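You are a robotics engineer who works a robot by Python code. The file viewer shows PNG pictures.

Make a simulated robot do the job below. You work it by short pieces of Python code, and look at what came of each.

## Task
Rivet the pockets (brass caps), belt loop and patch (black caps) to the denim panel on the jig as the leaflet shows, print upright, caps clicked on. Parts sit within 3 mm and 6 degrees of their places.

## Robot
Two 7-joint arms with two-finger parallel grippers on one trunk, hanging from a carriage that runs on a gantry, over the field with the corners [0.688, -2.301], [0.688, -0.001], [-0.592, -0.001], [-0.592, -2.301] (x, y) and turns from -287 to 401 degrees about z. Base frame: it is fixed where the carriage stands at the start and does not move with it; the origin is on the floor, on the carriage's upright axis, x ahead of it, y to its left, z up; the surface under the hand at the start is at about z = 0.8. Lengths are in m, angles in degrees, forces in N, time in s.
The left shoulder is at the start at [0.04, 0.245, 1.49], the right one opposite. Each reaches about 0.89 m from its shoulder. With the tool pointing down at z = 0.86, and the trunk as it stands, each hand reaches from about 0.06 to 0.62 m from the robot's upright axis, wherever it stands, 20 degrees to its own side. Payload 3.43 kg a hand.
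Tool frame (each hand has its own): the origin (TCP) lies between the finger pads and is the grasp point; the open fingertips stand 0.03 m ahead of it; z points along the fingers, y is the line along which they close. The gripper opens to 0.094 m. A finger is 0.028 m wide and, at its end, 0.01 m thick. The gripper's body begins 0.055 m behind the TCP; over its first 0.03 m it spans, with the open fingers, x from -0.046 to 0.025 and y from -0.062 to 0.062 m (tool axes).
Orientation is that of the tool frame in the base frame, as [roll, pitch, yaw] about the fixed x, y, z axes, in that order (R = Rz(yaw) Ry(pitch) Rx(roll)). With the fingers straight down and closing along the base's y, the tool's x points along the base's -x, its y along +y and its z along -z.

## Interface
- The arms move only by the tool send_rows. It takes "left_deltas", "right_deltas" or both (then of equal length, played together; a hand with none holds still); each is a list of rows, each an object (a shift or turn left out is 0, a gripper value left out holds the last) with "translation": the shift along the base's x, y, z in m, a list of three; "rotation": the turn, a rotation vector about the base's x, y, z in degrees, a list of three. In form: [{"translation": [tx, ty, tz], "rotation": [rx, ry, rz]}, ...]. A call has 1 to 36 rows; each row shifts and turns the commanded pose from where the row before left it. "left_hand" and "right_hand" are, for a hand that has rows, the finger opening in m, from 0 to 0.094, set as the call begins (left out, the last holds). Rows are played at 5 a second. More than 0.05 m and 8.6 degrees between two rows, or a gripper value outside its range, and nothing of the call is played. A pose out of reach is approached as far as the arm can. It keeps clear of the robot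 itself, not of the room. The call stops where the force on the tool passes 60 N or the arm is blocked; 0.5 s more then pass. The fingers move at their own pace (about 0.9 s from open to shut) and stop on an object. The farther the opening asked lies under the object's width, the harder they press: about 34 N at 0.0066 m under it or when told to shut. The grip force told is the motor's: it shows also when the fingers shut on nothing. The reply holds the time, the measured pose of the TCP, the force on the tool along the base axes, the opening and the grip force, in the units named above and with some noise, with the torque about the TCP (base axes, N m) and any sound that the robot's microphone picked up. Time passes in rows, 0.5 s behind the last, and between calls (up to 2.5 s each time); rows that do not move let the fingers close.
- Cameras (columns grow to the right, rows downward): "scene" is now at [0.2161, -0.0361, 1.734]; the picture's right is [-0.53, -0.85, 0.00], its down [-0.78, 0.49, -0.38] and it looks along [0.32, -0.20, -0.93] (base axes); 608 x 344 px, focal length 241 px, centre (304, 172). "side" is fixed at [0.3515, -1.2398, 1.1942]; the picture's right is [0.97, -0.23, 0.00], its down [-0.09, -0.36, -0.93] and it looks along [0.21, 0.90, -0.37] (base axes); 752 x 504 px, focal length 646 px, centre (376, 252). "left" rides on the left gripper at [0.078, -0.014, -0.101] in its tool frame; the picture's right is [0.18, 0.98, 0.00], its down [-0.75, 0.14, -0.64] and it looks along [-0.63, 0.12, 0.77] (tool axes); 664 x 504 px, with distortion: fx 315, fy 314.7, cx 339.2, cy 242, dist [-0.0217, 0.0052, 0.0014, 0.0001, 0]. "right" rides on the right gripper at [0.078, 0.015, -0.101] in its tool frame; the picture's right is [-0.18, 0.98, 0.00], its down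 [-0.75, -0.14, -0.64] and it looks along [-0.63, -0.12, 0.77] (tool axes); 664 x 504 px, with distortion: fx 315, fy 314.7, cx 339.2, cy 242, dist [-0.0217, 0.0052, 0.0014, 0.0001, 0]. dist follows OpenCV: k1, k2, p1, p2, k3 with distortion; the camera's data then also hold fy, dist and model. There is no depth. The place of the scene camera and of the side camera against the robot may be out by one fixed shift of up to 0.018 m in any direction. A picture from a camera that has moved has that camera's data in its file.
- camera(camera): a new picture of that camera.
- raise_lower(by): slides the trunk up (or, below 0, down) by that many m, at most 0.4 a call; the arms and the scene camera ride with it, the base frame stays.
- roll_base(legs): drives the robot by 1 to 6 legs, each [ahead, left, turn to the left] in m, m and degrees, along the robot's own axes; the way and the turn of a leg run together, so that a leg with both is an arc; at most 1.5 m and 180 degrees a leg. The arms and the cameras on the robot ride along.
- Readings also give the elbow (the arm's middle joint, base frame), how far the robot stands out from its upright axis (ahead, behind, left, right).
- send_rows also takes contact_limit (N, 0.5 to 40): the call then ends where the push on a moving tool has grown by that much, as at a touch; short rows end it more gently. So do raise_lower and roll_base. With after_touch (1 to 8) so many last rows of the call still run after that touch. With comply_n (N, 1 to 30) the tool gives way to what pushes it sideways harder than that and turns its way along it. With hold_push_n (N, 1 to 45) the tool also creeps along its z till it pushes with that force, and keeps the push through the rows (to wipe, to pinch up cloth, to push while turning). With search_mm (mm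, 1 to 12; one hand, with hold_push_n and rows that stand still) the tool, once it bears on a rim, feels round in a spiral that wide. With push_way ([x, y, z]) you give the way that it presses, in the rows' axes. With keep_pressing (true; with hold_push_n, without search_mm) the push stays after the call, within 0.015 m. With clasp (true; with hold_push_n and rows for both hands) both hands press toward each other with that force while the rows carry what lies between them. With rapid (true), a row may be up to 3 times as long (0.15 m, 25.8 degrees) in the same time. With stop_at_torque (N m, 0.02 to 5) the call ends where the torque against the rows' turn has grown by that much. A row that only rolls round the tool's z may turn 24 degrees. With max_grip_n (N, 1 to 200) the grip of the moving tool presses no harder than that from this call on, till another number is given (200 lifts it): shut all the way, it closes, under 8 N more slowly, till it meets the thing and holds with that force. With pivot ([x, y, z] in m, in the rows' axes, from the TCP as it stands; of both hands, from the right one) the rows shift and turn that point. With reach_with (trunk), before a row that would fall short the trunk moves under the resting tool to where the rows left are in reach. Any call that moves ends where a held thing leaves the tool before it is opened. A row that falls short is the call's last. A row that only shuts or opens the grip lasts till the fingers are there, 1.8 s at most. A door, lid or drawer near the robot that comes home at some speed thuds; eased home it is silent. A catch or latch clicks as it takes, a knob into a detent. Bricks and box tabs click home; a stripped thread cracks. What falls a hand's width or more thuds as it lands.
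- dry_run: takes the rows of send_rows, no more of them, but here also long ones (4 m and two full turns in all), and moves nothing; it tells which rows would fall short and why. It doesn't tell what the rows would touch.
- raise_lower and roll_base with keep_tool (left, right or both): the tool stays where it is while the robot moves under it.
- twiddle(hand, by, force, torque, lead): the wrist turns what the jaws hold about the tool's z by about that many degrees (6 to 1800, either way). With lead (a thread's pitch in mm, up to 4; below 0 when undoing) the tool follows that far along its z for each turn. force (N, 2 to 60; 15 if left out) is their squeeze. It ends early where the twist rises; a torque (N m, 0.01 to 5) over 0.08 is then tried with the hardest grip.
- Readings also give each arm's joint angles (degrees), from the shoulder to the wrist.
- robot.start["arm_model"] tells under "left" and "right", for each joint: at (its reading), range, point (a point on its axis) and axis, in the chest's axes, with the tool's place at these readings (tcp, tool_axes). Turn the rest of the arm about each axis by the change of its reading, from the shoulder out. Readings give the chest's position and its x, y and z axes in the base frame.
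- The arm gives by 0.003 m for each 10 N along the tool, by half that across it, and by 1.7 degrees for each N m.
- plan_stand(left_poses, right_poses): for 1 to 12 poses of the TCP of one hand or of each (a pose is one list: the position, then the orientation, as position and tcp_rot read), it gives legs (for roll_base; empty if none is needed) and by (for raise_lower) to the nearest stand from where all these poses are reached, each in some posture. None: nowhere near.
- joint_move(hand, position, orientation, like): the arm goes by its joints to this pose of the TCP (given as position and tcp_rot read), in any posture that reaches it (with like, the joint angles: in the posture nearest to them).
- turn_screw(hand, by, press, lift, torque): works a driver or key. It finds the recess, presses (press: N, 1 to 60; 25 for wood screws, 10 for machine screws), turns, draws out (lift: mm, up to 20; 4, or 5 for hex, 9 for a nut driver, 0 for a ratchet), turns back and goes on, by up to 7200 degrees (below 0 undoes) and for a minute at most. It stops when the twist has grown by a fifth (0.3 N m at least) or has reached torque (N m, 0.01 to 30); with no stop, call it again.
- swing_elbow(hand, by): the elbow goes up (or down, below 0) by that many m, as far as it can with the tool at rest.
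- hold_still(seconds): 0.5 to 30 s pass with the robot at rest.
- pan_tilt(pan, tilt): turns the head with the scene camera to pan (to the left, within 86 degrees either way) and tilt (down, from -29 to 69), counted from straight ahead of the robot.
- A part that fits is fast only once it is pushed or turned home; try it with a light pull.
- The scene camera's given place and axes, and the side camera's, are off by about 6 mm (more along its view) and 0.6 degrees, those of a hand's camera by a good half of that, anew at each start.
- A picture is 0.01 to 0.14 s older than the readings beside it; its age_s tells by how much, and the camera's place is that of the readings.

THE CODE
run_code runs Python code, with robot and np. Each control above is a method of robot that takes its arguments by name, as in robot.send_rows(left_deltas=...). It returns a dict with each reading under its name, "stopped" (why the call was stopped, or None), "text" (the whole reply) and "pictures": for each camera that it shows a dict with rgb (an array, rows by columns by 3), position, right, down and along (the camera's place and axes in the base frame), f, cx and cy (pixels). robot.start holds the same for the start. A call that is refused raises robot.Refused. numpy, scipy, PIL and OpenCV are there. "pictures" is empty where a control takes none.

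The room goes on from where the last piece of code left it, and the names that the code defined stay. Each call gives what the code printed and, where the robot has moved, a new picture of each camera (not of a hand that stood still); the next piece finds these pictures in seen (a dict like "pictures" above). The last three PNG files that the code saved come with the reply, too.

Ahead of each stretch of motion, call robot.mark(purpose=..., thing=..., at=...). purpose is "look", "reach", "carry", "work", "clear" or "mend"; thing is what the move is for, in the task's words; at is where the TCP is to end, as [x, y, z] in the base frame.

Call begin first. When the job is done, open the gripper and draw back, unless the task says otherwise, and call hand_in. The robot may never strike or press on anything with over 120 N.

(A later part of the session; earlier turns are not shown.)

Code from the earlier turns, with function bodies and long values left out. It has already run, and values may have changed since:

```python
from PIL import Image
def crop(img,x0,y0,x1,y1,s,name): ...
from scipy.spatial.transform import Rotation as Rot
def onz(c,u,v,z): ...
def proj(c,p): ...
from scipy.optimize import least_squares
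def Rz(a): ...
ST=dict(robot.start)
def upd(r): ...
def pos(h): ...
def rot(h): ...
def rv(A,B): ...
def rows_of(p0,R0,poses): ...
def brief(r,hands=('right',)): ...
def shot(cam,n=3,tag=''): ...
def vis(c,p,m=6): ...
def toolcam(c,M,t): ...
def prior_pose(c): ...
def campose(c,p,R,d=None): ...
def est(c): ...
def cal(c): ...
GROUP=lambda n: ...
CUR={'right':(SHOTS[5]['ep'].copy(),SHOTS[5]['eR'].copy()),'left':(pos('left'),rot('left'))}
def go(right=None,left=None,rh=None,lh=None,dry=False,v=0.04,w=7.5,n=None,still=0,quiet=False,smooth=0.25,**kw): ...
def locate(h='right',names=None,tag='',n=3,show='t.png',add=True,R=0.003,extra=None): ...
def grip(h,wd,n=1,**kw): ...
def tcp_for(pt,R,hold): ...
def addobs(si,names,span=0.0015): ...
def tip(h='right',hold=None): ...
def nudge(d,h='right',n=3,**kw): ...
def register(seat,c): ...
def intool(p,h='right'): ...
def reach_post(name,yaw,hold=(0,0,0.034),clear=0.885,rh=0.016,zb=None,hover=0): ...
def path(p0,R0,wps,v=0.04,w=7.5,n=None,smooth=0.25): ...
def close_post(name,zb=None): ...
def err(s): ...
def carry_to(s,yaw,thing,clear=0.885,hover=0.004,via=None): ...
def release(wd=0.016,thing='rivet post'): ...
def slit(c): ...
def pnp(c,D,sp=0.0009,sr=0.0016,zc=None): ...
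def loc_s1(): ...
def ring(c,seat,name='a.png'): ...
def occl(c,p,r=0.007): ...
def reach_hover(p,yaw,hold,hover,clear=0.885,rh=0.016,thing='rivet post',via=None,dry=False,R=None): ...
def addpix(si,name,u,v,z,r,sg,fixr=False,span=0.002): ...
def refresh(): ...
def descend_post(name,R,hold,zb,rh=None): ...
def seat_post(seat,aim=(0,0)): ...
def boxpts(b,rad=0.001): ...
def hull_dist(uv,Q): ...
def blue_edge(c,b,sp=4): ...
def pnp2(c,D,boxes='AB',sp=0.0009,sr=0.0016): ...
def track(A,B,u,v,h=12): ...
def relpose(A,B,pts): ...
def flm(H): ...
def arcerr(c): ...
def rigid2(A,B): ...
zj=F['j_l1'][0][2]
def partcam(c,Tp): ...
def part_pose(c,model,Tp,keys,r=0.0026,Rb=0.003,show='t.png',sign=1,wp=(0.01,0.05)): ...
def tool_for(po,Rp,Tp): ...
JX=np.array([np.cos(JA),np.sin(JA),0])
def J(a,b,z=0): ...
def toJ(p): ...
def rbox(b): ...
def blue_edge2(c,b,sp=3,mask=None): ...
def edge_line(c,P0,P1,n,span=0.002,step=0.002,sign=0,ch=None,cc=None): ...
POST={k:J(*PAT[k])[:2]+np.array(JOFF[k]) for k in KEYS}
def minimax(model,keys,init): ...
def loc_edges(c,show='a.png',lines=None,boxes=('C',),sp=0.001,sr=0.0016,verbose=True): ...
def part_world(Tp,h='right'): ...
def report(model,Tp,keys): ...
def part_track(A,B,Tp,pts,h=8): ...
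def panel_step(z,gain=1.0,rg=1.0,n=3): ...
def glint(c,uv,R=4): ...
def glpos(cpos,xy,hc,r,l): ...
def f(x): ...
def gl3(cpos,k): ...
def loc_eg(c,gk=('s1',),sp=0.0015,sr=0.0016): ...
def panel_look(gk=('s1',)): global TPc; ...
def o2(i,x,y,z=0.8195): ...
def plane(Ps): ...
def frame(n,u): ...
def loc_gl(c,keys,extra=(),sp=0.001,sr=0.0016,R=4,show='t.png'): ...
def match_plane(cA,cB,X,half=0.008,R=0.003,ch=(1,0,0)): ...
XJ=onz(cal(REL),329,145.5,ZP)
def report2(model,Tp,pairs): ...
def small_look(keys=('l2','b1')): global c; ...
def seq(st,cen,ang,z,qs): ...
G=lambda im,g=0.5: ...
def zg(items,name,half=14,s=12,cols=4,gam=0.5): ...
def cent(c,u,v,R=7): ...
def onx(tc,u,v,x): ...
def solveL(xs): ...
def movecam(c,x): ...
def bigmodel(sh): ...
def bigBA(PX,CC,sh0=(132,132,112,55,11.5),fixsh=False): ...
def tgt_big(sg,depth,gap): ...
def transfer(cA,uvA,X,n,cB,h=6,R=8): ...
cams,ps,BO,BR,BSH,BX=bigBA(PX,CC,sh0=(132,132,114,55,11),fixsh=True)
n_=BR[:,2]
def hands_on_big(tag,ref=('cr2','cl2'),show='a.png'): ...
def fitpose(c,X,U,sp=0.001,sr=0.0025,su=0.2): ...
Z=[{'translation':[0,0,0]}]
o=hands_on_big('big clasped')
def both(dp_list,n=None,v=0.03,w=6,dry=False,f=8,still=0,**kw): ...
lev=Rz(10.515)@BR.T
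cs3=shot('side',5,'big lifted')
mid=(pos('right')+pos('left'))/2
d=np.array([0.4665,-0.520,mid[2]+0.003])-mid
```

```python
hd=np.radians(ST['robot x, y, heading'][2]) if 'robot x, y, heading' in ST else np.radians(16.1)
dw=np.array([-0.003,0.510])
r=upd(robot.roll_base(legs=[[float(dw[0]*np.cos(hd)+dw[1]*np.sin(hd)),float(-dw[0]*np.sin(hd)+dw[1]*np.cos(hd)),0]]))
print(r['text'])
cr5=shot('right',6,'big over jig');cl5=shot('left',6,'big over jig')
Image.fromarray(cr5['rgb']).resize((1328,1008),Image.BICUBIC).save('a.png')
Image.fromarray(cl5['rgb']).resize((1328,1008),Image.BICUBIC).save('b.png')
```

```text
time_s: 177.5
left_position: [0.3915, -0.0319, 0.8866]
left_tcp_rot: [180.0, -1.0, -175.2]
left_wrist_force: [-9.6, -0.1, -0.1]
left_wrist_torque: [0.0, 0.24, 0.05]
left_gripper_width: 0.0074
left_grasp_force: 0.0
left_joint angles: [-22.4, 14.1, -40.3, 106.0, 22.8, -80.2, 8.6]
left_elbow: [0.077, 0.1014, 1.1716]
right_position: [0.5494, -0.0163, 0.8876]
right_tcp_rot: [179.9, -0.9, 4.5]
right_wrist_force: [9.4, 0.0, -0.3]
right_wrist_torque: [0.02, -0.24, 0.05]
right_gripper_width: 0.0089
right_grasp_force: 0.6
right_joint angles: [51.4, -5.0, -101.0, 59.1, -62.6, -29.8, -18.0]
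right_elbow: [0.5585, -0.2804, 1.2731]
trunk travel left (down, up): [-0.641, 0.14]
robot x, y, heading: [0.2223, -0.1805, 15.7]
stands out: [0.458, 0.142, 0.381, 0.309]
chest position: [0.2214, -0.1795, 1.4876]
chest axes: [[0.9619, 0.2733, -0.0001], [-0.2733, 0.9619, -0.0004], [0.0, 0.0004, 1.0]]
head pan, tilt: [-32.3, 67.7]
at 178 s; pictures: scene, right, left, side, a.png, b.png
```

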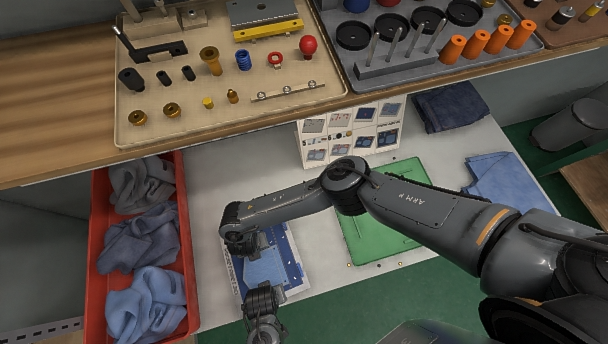

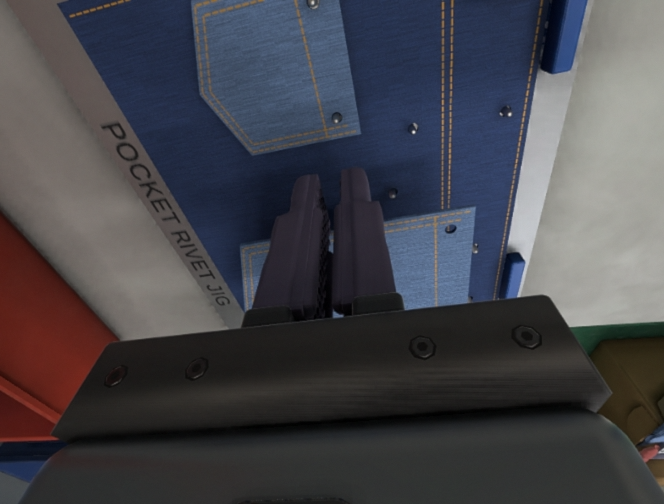

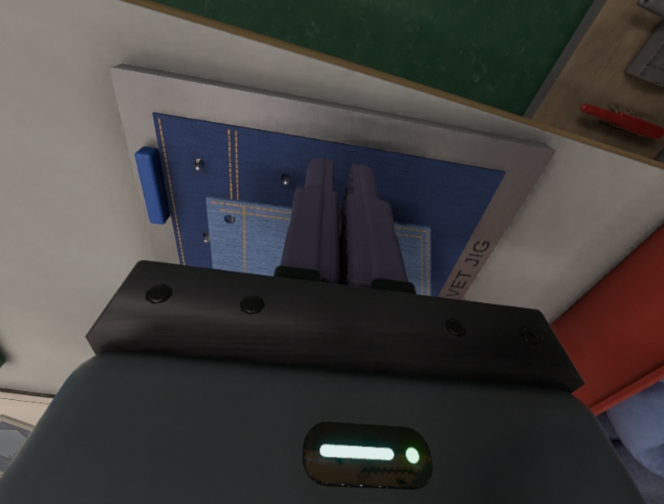

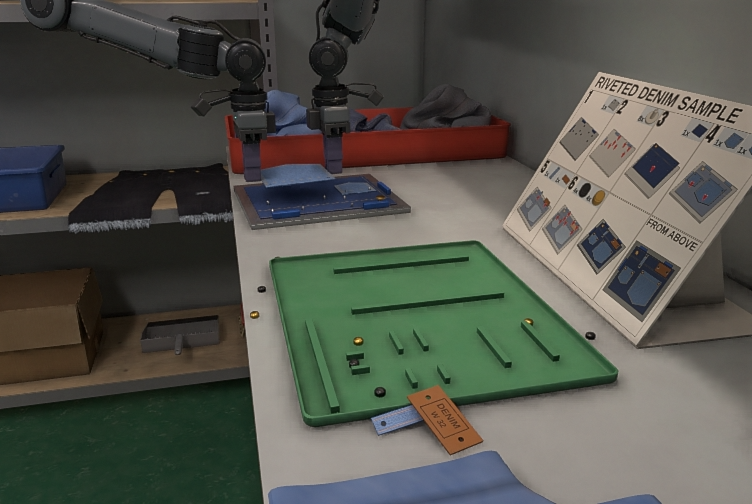

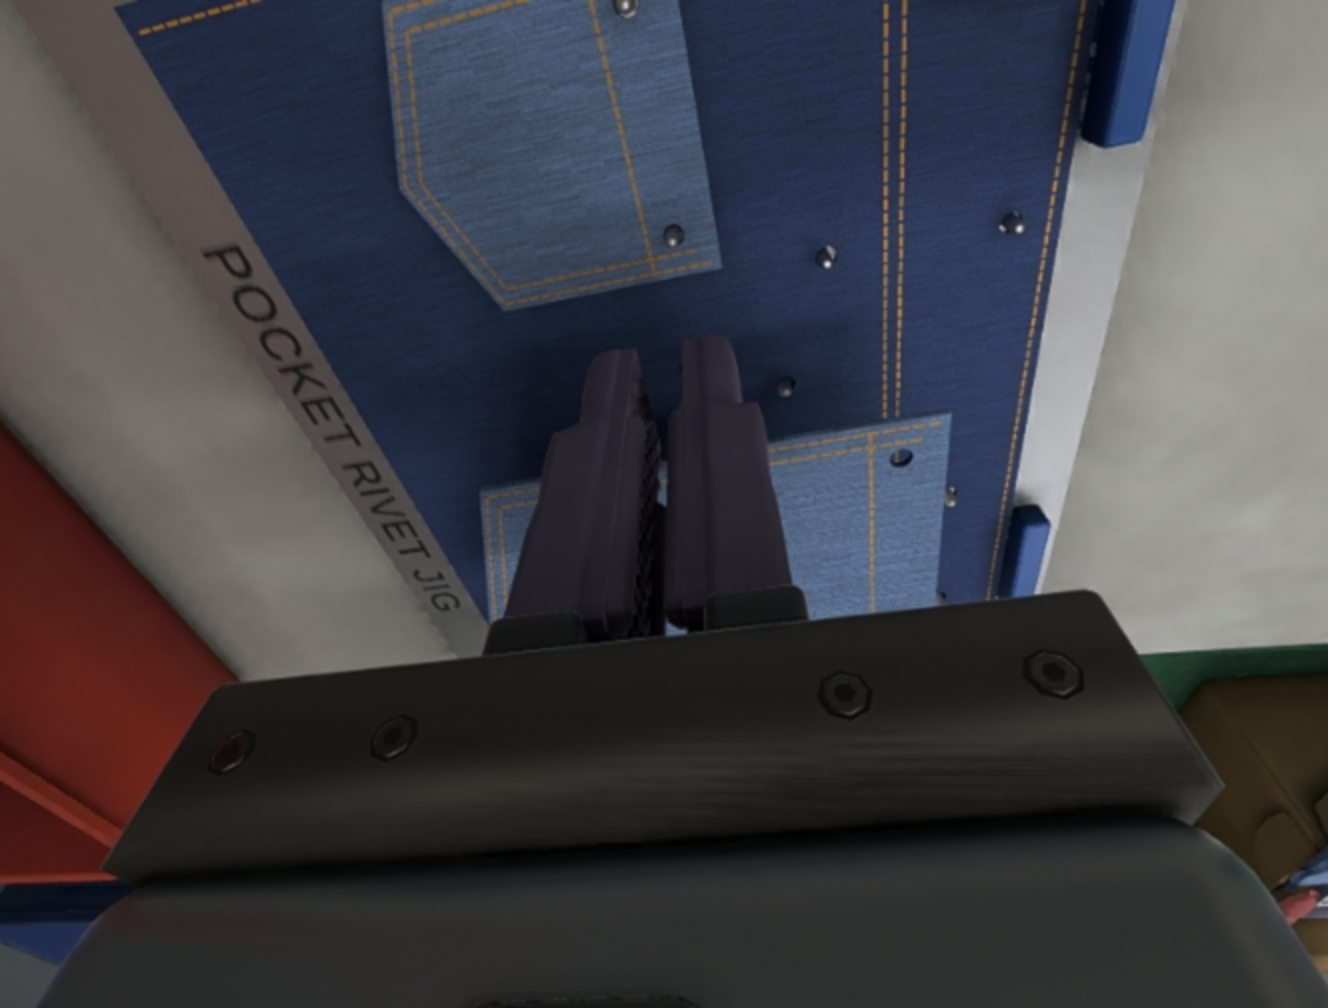

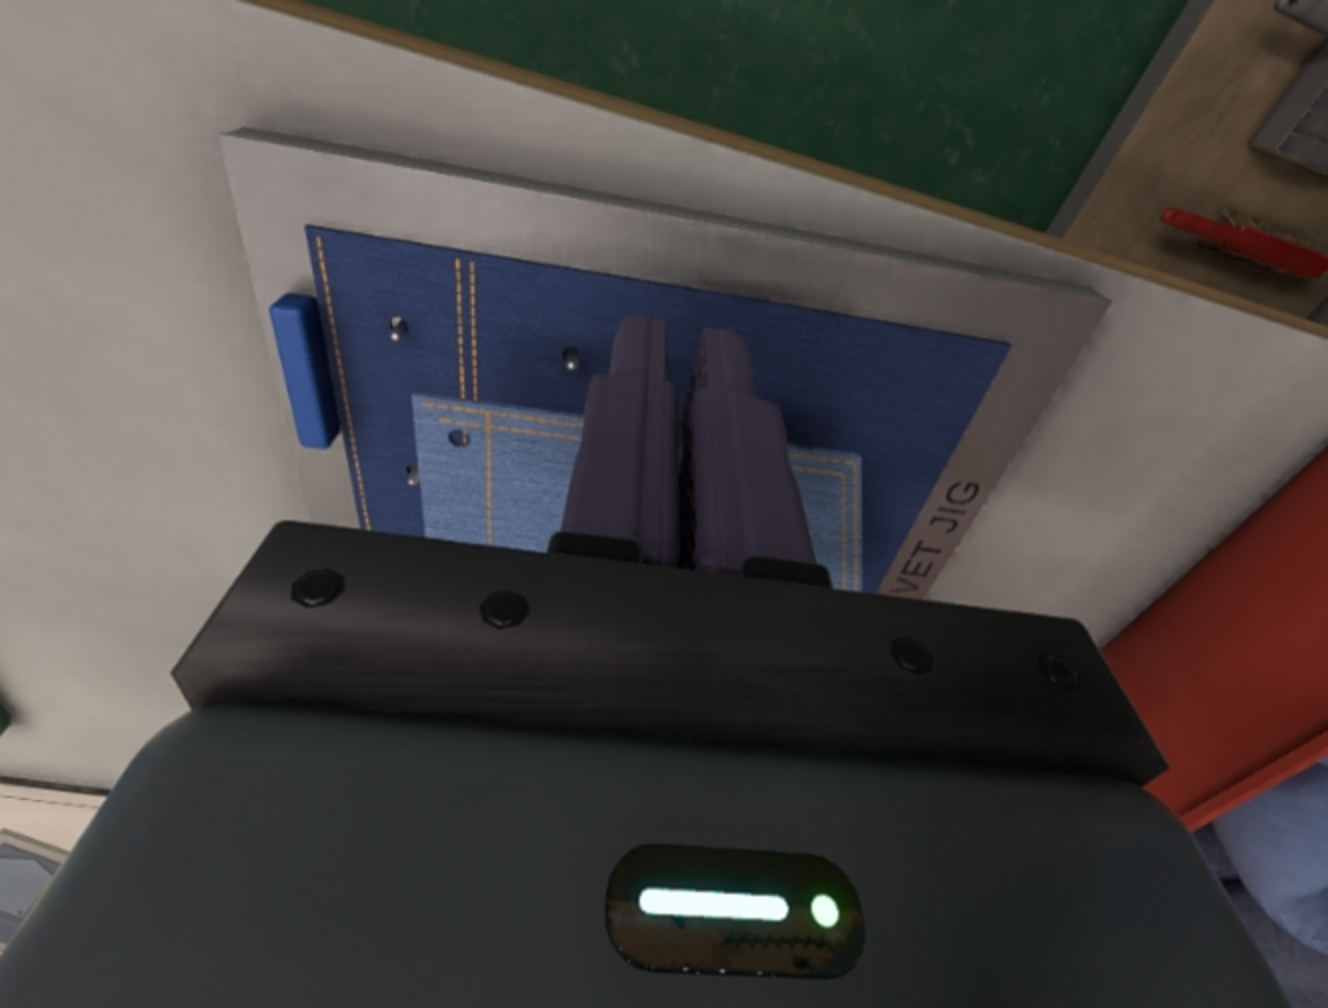

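```python
print(np.round(toJ(np.array(XJ))*1e3,1).tolist() if not isinstance(XJ,dict) else XJ)
BM=bigmodel(np.array([0.132,0.132,0.114,0.055,0.011]))
def inpart(c,o,Rp): return toolcam(c,Rp.T@np.stack([c['right'],c['down'],c['along']],1),Rp.T@(np.array(c['position'])-o))
BREF={'right':inpart(cams['cr2'],BO,BR),'left':inpart(cams['cl2'],BO,BR)}
BPT={h:[np.array([x,sg*y,0])*1e-3 for x,y in((8,60),(8,50),(8,36),(16,60),(23,60),(97,59.5),(91,60),(100,50))] for h,sg in(('right',-1),('left',1))}
its=[]
for h in BREF:
    for p in BPT[h]: its.append((BREF[h]['rgb'],*proj(BREF[h],p)[0]))
zg(its,'a.png',half=9,s=9,cols=8)
for h,c in(('right',cr5),('left',cl5)):
    cc=cal(c);print(h,{k:np.round(proj(cc,gl3(cc['position'],k))[0],1).tolist() for k in POST})
```

```text
[81.0, 32.5, 2.0]
right {'s1': [309.4, 5.4], 's2': [333.3, 122.8], 'l1': [506.4, 117.0], 'l2': [410.9, 132.3], 'b1': [390.9, 196.8], 'b2': [403.5, 311.4], 'p1': [473.8, 252.3], 'p2': [468.5, 304.1]}
left {'s1': [294.1, 367.1], 's2': [299.2, 339.3], 'l1': [201.4, 320.2], 'l2': [257.2, 326.8], 'b1': [275.2, 301.7], 'b2': [285.0, 184.5], 'p1': [204.8, 242.1], 'p2': [197.5, 169.9]}
at 178 s; pictures: a.png
```

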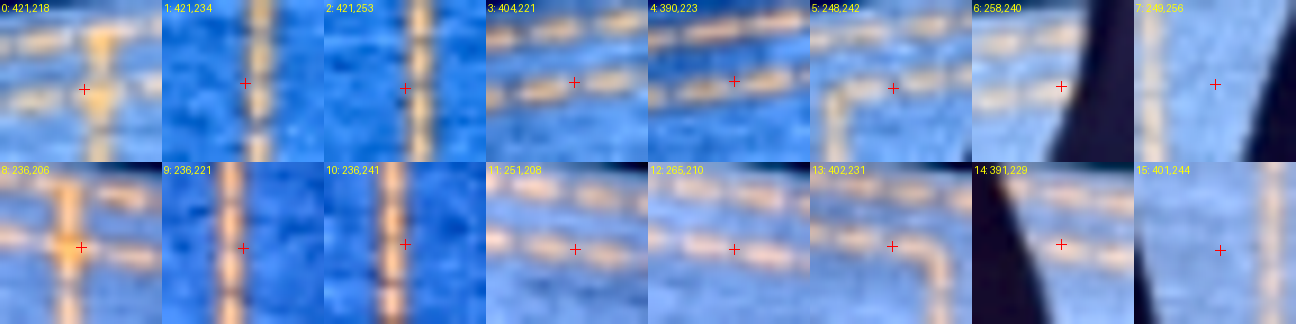

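```python
BPT={h:[np.array([x,sg*y,0])*1e-3 for x,y in((7.3,60),(7.3,50),(7.3,36),(16,60),(23,60),(99,59.5),(102,59))] for h,sg in(('right',-1),('left',1))}
UP=np.array([0,0,1.])
def glint_obs(c,keys,R=5):
    cc=cal(c);return [(k,glint(c,proj(cc,gl3(cc['position'],k))[0],R)[0]) for k in keys]
def bigsolve(cr_,cl_,kr,kl,init=None,extra={},show='a.png'):
    C={'right':cr_,'left':cl_};P0={h:prior_pose(c) for h,c in C.items()}
    for h,c in C.items():
        if 'ep' not in c:c['ep'],c['eR']=P0[h]
    G={'right':glint_obs(cr_,kr),'left':glint_obs(cl_,kl)}
    if init is None:
        tr_,tl_=[P0[h][0]+P0[h][1]@[0,0,0.026] for h in('right','left')];y=tl_-tr_;y/=np.linalg.norm(y);Rp0=frame(UP,np.cross(y,UP));o0=(tr_+tl_)/2-Rp0@[0.0515,0,0]
        Th={h:(P0[h][1].T@(o0-P0[h][0]),P0[h][1].T@Rp0) for h in C}
    else:
        Th=init;o0=P0['right'][0]+P0['right'][1]@Th['right'][0];Rp0=P0['right'][1]@Th['right'][1]
    def un(x):
        x=x*1e-3;ps={h:(P0[h][0]+x[6*i:6*i+3],Rot.from_rotvec(x[6*i+3:6*i+6]).as_matrix()@P0[h][1]) for i,h in enumerate(C)}
        return ps,o0+x[12:15],Rot.from_rotvec(x[15:18]).as_matrix()@Rp0
    for it in range(2):
        D={}
        for h,c in C.items():
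            pc=partcam(c,Th[h]);D[h]=[]
            P_=[BM[n+('2' if h=='right' else '1')] for n in 'thv'] if (it==0 and init is None) else BPT[h]
            for p in P_:
                q,e=transfer(BREF[h],proj(BREF[h],p)[0],p,UP,pc,h=5,R=(6 if init is None else 3) if it==0 else 2)
                if e<0.6 or len(P_)==3:D[h].append((p,q,e))
        def f(x):
            ps,o,Rp=un(x);e=[]
            for i,(h,c) in enumerate(C.items()):
                k=campose(c,*ps[h]);e+=[x[6*i:6*i+3]/1.2,x[6*i+3:6*i+6]/2.0]
                e+=[(proj(k,gl3(k['position'],kk))[0]-uv)/0.35 for kk,uv in G[h]]+[(proj(k,X)[0]-uv)/0.2 for X,uv in extra.get(h,[])]
                e+=[(proj(k,o+Rp@p)[0]-q)/(0.6 if len(D[h])==3 else 0.12) for p,q,_ in D[h]]
                t=Rp.T@(ps[h][0]+ps[h][1]@[-0.014,0,0.027]-o);e+=[[(abs(t[1])-0.0659)/0.0004]]
            return np.concatenate(e+[x[12:15]/10,x[15:18]/50])
        s=least_squares(f,np.zeros(18)+0.01,loss='soft_l1',f_scale=2);ps,o,Rp=un(s.x)
        Th={h:(ps[h][1].T@(o-ps[h][0]),ps[h][1].T@Rp) for h in C}
        for h,c in C.items():c['ep'],c['eR']=ps[h];CUR[h]=ps[h]
        G={'right':glint_obs(cr_,kr,2),'left':glint_obs(cl_,kl,2)}
    its=[]
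    for i,(h,c) in enumerate(C.items()):
        k=cal(c);print(h,np.round(s.x[6*i:6*i+6],2),{kk:np.round(proj(k,gl3(k['position'],kk))[0]-uv,1).tolist() for kk,uv in G[h]},'pk',[np.round(proj(k,o+Rp@p)[0]-q,1).tolist() for p,q,_ in D[h]],'ex',[np.round(proj(k,X)[0]-uv,1).tolist() for X,uv in extra.get(h,[])])
        print('   tip in pocket',np.round(Rp.T@(ps[h][0]+ps[h][1]@[0,0,0.03]-o)*1e3,2),'tip over jig',np.round(((ps[h][0]+ps[h][1]@[0,0,0.03])[2]-zj)*1e3,1))
        its+=[(c['rgb'],*uv) for kk,uv in G[h]]+[(c['rgb'],*proj(k,o+Rp@BM['h2' if h=='right' else 'h1'])[0],[proj(k,o+Rp@BM['h2' if h=='right' else 'h1'])[0],proj(k,np.r_[POST['b1' if h=='right' else 'b2'],zj+0.009])[0]])]
    E=[]
    for hk,pk in(('h2','b1'),('h1','b2')):
        w=o+Rp@BM[hk];E.append(w[:2]-POST[pk]);print(hk,'-',pk,np.round(E[-1]*1e3,2),'top over jig',round((w[2]-zj)*1e3,2))
    a=-Rp[:2,1];b=POST['b1']-POST['b2'];ye=np.degrees(np.arctan2(b[0]*a[1]-b[1]*a[0],a@b));print('yaw err',round(ye,2),'normal',np.round(Rp[:,2],4),'cost',round(s.cost,1))
    if show:zg(its,show,half=10,s=11,cols=6)
    return o,Rp,Th,np.mean(E,0),ye
bo,bR,TH,be,bye=bigsolve(cr5,cl5,['s2','l1','l2','b1'],['b2','p2'])
```

```text
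right [-0.67  1.46 -0.16 -1.81  0.91 -2.15] {'s2': [-0.2, 0.5], 'l1': [0.1, 0.9], 'l2': [0.2, -1.1], 'b1': [0.2, -0.4]} pk [[-0.0, 0.1], [-0.1, -0.5], [0.0, 0.5], [1.1, -0.4], [-0.2, 0.1], [-0.0, -0.0], [-0.0, -0.0]] ex []
   tip in pocket [ 51.34 -80.18  -4.49] tip over jig 46.2
left [ 0.87  0.23  0.73  1.95 -2.25 -1.03] {'b2': [-0.0, 0.0], 'p2': [0.5, 0.1]} pk [[0.0, -0.1], [-0.1, 0.0], [0.0, 0.3], [-0.0, -0.1], [0.0, -0.1], [0.1, 0.1], [-0.1, -0.0]] ex []
   tip in pocket [51.02 79.39 -3.23] tip over jig 45.4
h2 - b1 [  4.31 -21.76] top over jig 50.36
h1 - b2 [  4.48 -22.64] top over jig 48.94
yaw err 0.46 normal [-0.0128 -0.0023  0.9999] cost 49.0
at 178 s; pictures: a.png
```

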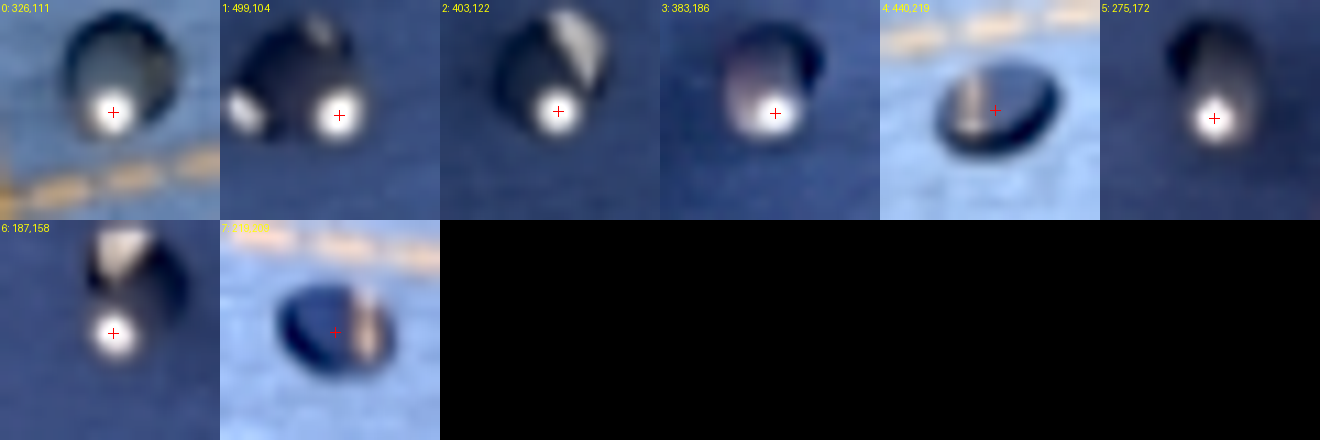

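```python
def bigmove(ztop,n,f=8,dxy=(0,0),yaw=True,**kw):
    Rm=Rz(-bye) if yaw else np.eye(3);c0=bo+bR@[0.0515,0,0];hm=c0+Rm@(bo-c0)
    d=np.r_[(POST['b1']+POST['b2'])/2+dxy-hm[:2],zj+ztop-hm[2]];print('move',np.round(d*1e3,2),round(-bye,2))
    return both([(d,Rm)],n=n,f=f,**kw)
r=bigmove(0.028,8)
cr6=shot('right',6,'big hover jig');cl6=shot('left',6,'big hover jig')
bo,bR,TH,be,bye=bigsolve(cr6,cl6,['s2','l1','l2','b1'],['b2','p2'],init=TH)
```

```text
move [ -3.98  22.24 -21.65] -0.46
right t 179.6 p [0.5449, 0.0074, 0.8662] rot [180.0, -1.0, 4.4] F [7.9, 0.1, 0.6] w 0.0089 g 0.8 q [49.3, -11.0, -102.5, 48.2, -58.7, -27.5, -22.5]
left t 179.6 p [0.387, -0.0101, 0.865] rot [180.0, -0.6, -175.7] F [-7.3, -0.1, -0.1] w 0.0074 g 0.0 q [-25.4, 11.9, -33.2, 103.4, 18.4, -75.8, 5.5]
   apart 158.9 elbows [0.535, -0.2483, 1.271] [0.0628, 0.0872, 1.1742]
right [-0.16  0.14  0.35 -1.06  0.06 -3.  ] {'s2': [-0.3, 0.6], 'l1': [-0.2, 1.1], 'l2': [0.4, -1.1], 'b1': [0.4, -0.5]} pk [[-0.0, 0.1], [-0.1, -0.2], [0.1, 0.1], [0.3, -0.2], [-0.2, 0.2], [-0.1, -0.1], [0.0, 0.0]] ex []
   tip in pocket [ 51.35 -80.15  -4.57] tip over jig 25.0
left [ 1.32  0.77  1.06  1.2  -0.64  0.38] {'b2': [0.0, 0.3], 'p2': [0.2, 0.0]} pk [[0.1, 0.1], [0.0, -0.4], [-0.0, 0.1], [-0.0, 0.0], [-0.1, -0.0], [0.1, 0.1], [-0.1, -0.1]] ex []
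   tip in pocket [51.02 79.47 -3.19] tip over jig 23.4
h2 - b1 [0.46 0.2 ] top over jig 29.21
h1 - b2 [ 0.59 -0.3 ] top over jig 27.16
yaw err 0.27 normal [-1.880e-02  4.000e-04  9.998e-01] cost 29.1
at 180 s; pictures: scene, right, left, side, a.png
```

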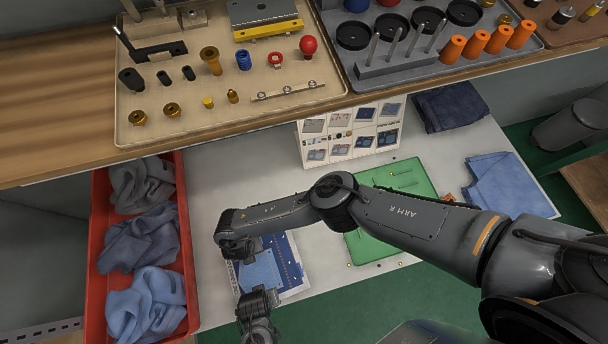

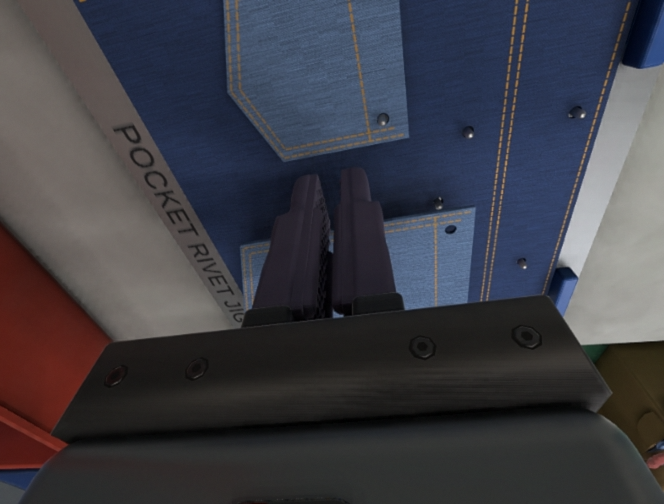

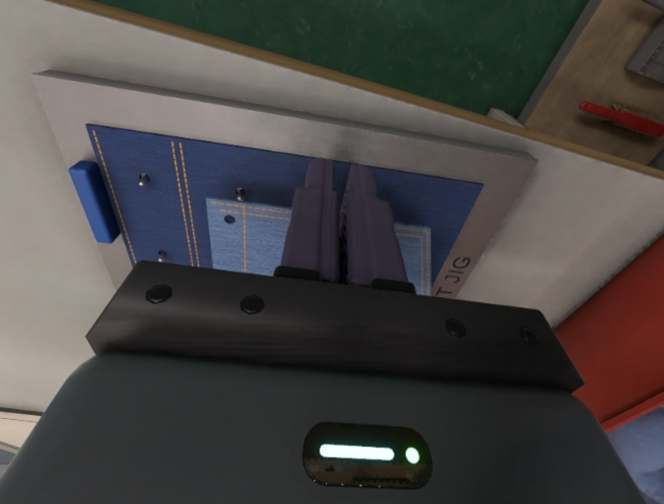

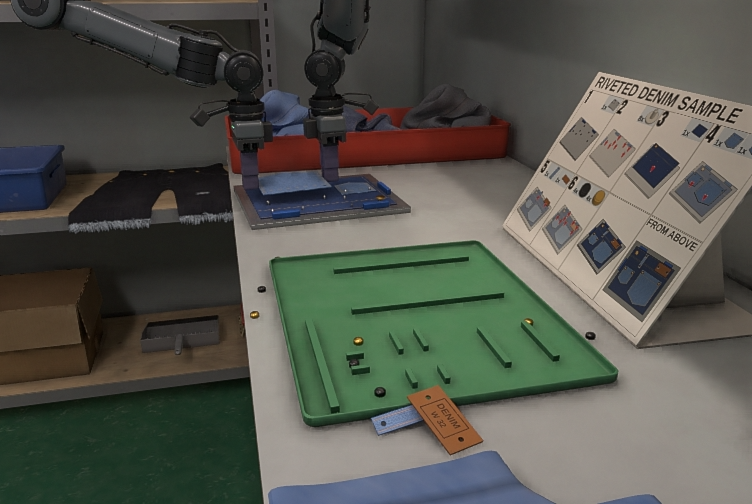

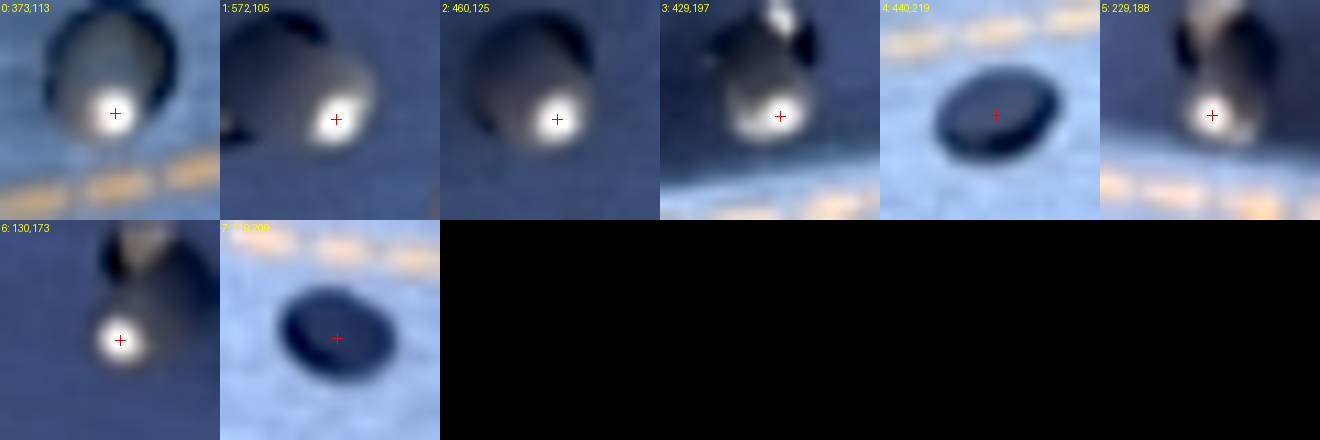

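```python
def mkfeat(c,lst): return [(onz(cal(c),u,v,z),(u,v)) for u,v,z in lst]
ZP2=zj+0.002;ZP4=zj+0.004
FR6=mkfeat(cr6,[(372,136,ZP4),(288,152,ZP4),(238,88,ZP4),(357,40,ZP4),(505,120,ZP2),(492,230,ZP2),(588,150,ZP2),(556,255,ZP2),(128,135,zj),(160,190,zj),(205,262,zj)])
FL6=mkfeat(cl6,[(96,130,ZP2),(178,146,ZP2),(188,220,ZP2),(120,215,ZP2),(478,186,ZP2),(462,266,zj),(446,288,zj),(36,77,zj)])
def feat_obs(cref,FE,c,R=4,h=6,emax=0.5):
    if 'ep' not in c:c['ep'],c['eR']=prior_pose(c)
    cb=cal(c);out=[]
    for X,uv in FE:
        if not vis(cb,X,h+R+2) or occl(c,X,0.004):continue
        q,e=transfer(cal(cref),uv,X,UP,cb,h=h,R=R)
        if e<emax:out.append((X,q))
    return out
def seed(c,cref):
    p0,R0=prior_pose(c);p1,R1=prior_pose(cref);c['ep']=p0+cref['ep']-p1;c['eR']=cref['eR']@R1.T@R0
r=bigmove(0.0150,5,f=6,dxy=(-0.0002,0))
cr7=shot('right',6,'big low');cl7=shot('left',6,'big low');seed(cr7,cr6);seed(cl7,cl6)
ex={'right':feat_obs(cr6,FR6,cr7,R=3),'left':feat_obs(cl6,FL6,cl7,R=3)}
bo,bR,TH,be,bye=bigsolve(cr7,cl7,['s2','l2'],['p2'],init=TH,extra=ex)
```

```text
move [ -0.49   0.07 -13.18] -0.27
right t 180.8 p [0.5442, 0.0053, 0.8516] rot [-179.7, -0.3, 3.8] F [6.2, 0.6, 0.0] w 0.0089 g 0.3 q [48.0, -12.2, -103.2, 44.2, -56.4, -26.0, -24.7]
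left t 180.8 p [0.3847, -0.0076, 0.8519] rot [179.9, -0.5, -175.7] F [-5.2, 0.6, -0.8] w 0.0075 g 0.1 q [-25.4, 10.8, -32.1, 101.0, 17.3, -73.6, 5.2]
   apart 160.0 elbows [0.5269, -0.2414, 1.2626] [0.063, 0.0788, 1.1738]
right [ 0.79  1.09  0.46 -0.86 -0.13 -3.62] {'s2': [-0.2, 0.7], 'l2': [0.5, -1.0]} pk [[0.1, 0.0], [-0.1, -0.1], [0.1, -0.0], [-0.1, -0.1], [-0.0, 0.1], [-0.0, 0.1], [0.1, -0.0]] ex [[0.1, -0.0], [0.2, 0.0], [-0.1, 0.0], [-0.1, -0.3], [0.1, -0.0], [-0.8, 4.2], [0.1, -0.3], [-0.7, 0.9], [-0.0, 0.0], [0.0, 0.0], [0.1, -0.1]]
   tip in pocket [ 51.4  -80.16  -4.59] tip over jig 11.1
left [ 2.43  0.39  0.31 -1.08 -0.26  0.29] {'p2': [0.3, 0.1]} pk [[0.2, -0.1], [-0.0, -0.4], [-0.1, 0.8], [-0.2, 0.1], [0.3, 0.0], [0.1, 0.1], [-0.1, -0.2]] ex [[0.0, 0.3], [-0.1, -0.1], [-0.9, -4.5], [0.1, 0.0], [-0.0, 0.0], [0.1, -0.0]]
   tip in pocket [50.84 79.46 -3.38] tip over jig 10.4
h2 - b1 [-0.59  0.15] top over jig 15.36
h1 - b2 [-0.57  0.84] top over jig 14.03
yaw err -0.36 normal [-0.012  -0.0012  0.9999] cost 140.9
at 181 s; pictures: scene, right, left, side, a.png
```

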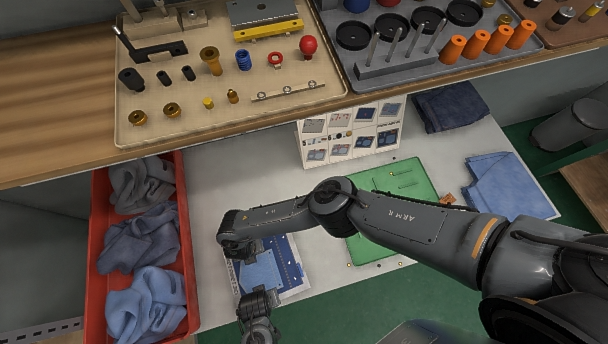

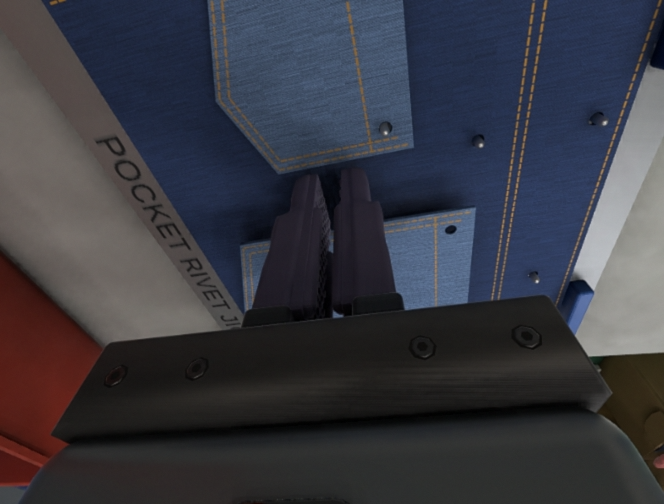

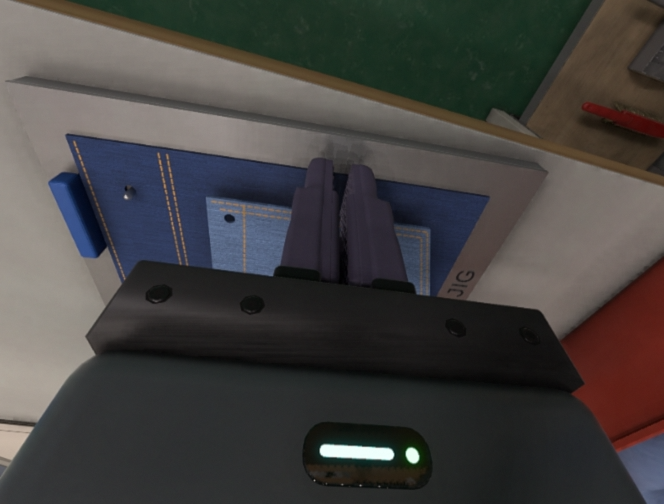

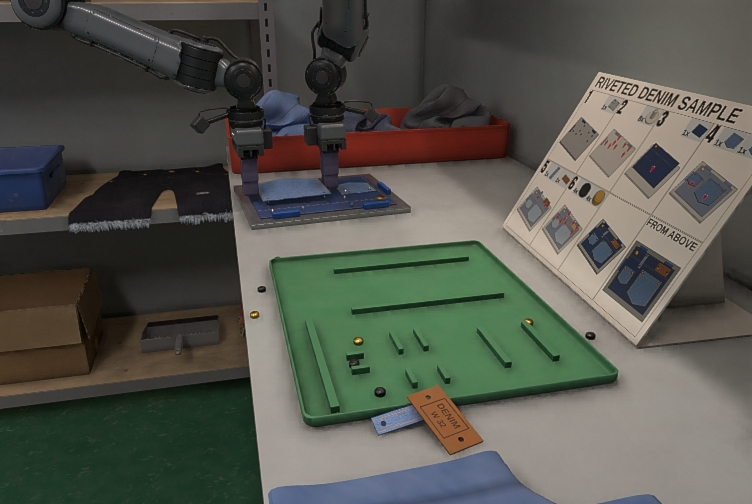

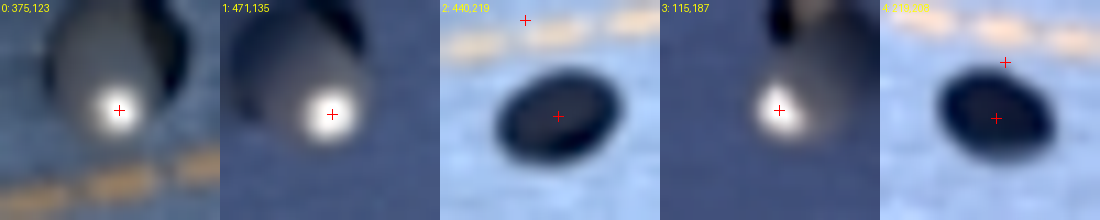

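```python
bye*=0.5
r=bigmove(0.0088,5,f=5,dxy=(-0.0002,0))
FR6=[f for i,f in enumerate(FR6) if i not in(5,7)];FL6=[f for i,f in enumerate(FL6) if i!=2]
cr8=shot('right',6,'big on');cl8=shot('left',6,'big on');seed(cr8,cr7);seed(cl8,cl7)
ex={'right':feat_obs(cr6,FR6,cr8,R=3),'left':feat_obs(cl6,FL6,cl8,R=3)}
bo,bR,TH,be,bye=bigsolve(cr8,cl8,['s2','l2'],['p2'],init=TH,extra=ex)
```

```text
move [ 0.22 -0.51 -5.9 ] 0.18
right t 181.9 p [0.5449, 0.0067, 0.8451] rot [-179.7, -0.3, 3.9] F [5.4, -0.1, 0.0] w 0.0089 g 0.4 q [47.5, -12.8, -103.6, 42.3, -55.5, -25.3, -25.8]
left t 181.9 p [0.3864, -0.0098, 0.8469] rot [179.9, -0.3, -175.8] F [-5.1, 0.1, 0.2] w 0.0075 g 0.4 q [-25.3, 10.4, -31.9, 99.8, 17.0, -72.6, 5.3]
   apart 159.4 elbows [0.5266, -0.2448, 1.2618] [0.0644, 0.0796, 1.173]
right [ 0.07  0.49  0.43 -1.04  0.13 -4.02] {'s2': [-0.1, 0.7], 'l2': [0.5, -1.0]} pk [[0.0, 0.1], [-0.2, -0.1], [0.2, 0.0], [-0.0, -0.1], [-0.1, 0.1], [-0.0, -0.1], [0.0, 0.1]] ex [[-0.0, 0.1], [0.2, 0.0], [0.0, 0.2], [-0.1, -0.3], [-0.1, 0.1], [-0.0, 0.0], [0.0, -0.1], [0.0, -0.0], [-0.3, -0.1]]
   tip in pocket [ 51.36 -80.2   -4.64] tip over jig 5.4
left [ 1.63  0.61 -0.14 -0.05  0.35  0.89] {'p2': [0.1, -0.1]} pk [[-0.1, -0.1], [-0.1, -0.2], [-0.0, 0.1], [0.0, 0.1], [0.3, 0.0], [0.0, 0.0], [-0.2, 0.0]] ex [[-0.0, 0.4], [-0.1, -0.1], [-0.0, -0.2], [0.1, -0.1], [0.0, -0.0]]
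   tip in pocket [50.96 79.45 -3.43] tip over jig 4.8
h2 - b1 [-0.05 -0.45] top over jig 9.71
h1 - b2 [-0.   -0.15] top over jig 8.48
yaw err -0.15 normal [-0.0111 -0.0011  0.9999] cost 25.8
at 182 s; pictures: scene, right, left, side, a.png
```

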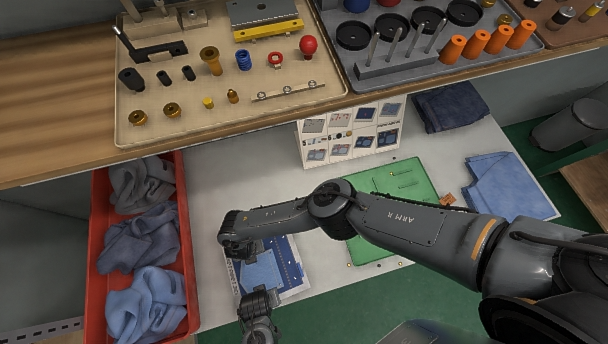

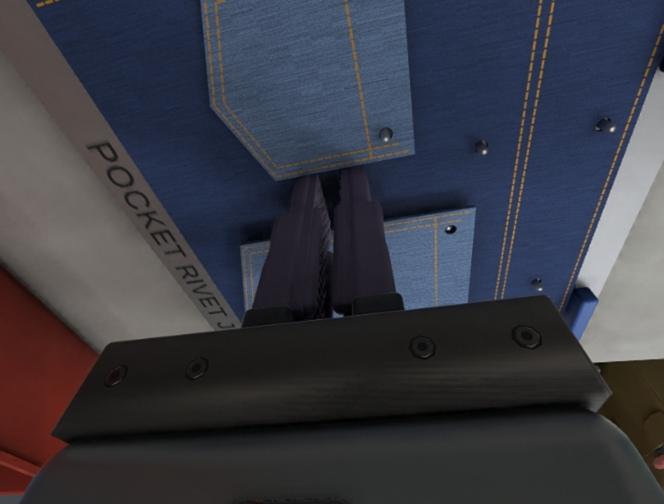

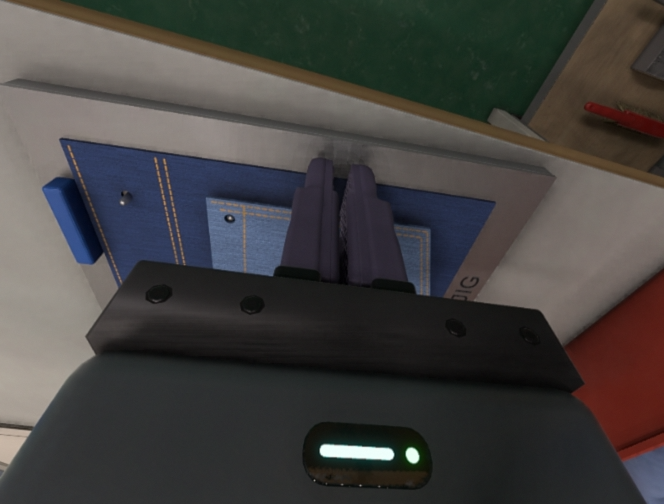

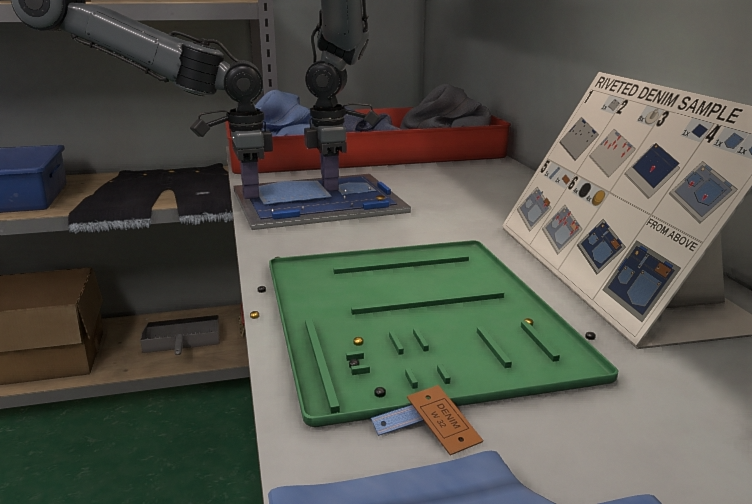

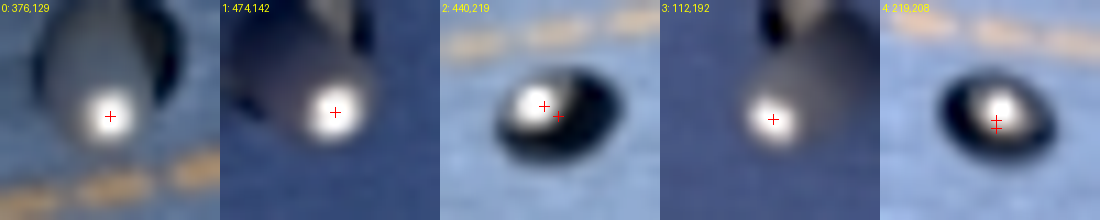

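```python
robot.mark(purpose='clear',thing='big pocket',at=[0.55,0.007,0.89])
r=go(right=[(CUR['right'][0]+JX*0.0028+[0,0,0.0004],None)],left=[(CUR['left'][0]-JX*0.0032,None)],n=4)
cr9=shot('right',6,'big released');cl9=shot('left',6,'big released');cs9=shot('side',6,'big released')
crop(cr9['rgb'],200,100,600,330,3.3,'a.png');crop(cl9['rgb'],100,130,500,320,3.3,'b.png');crop(cs9['rgb'],225,160,425,240,7,'c.png')
```

```text
right t 183.2 p [0.5453, 0.0067, 0.8455] rot [-179.6, -0.1, 3.9] F [1.4, -0.4, 0.6] w 0.0088 g 0.2 q [47.5, -12.8, -103.4, 42.1, -55.7, -24.9, -26.0]
   read-cmd [-3.   0.3 -1.7] [0.09 0.22 0.21] elbow [0.5228, -0.2367, 1.2638]
left t 183.2 p [0.3863, -0.0077, 0.8464] rot [179.9, 0.1, -175.7] F [-2.6, 0.3, -0.1] w 0.0074 g 0.3 q [-25.5, 10.5, -31.9, 100.1, 17.0, -72.2, 5.3]
   read-cmd [2.6 1.2 0.2] [ 0.18 -0.34 -0.01] elbow [0.0628, 0.0778, 1.1724]
at 183 s; pictures: scene, side, a.png, b.png, c.png
```

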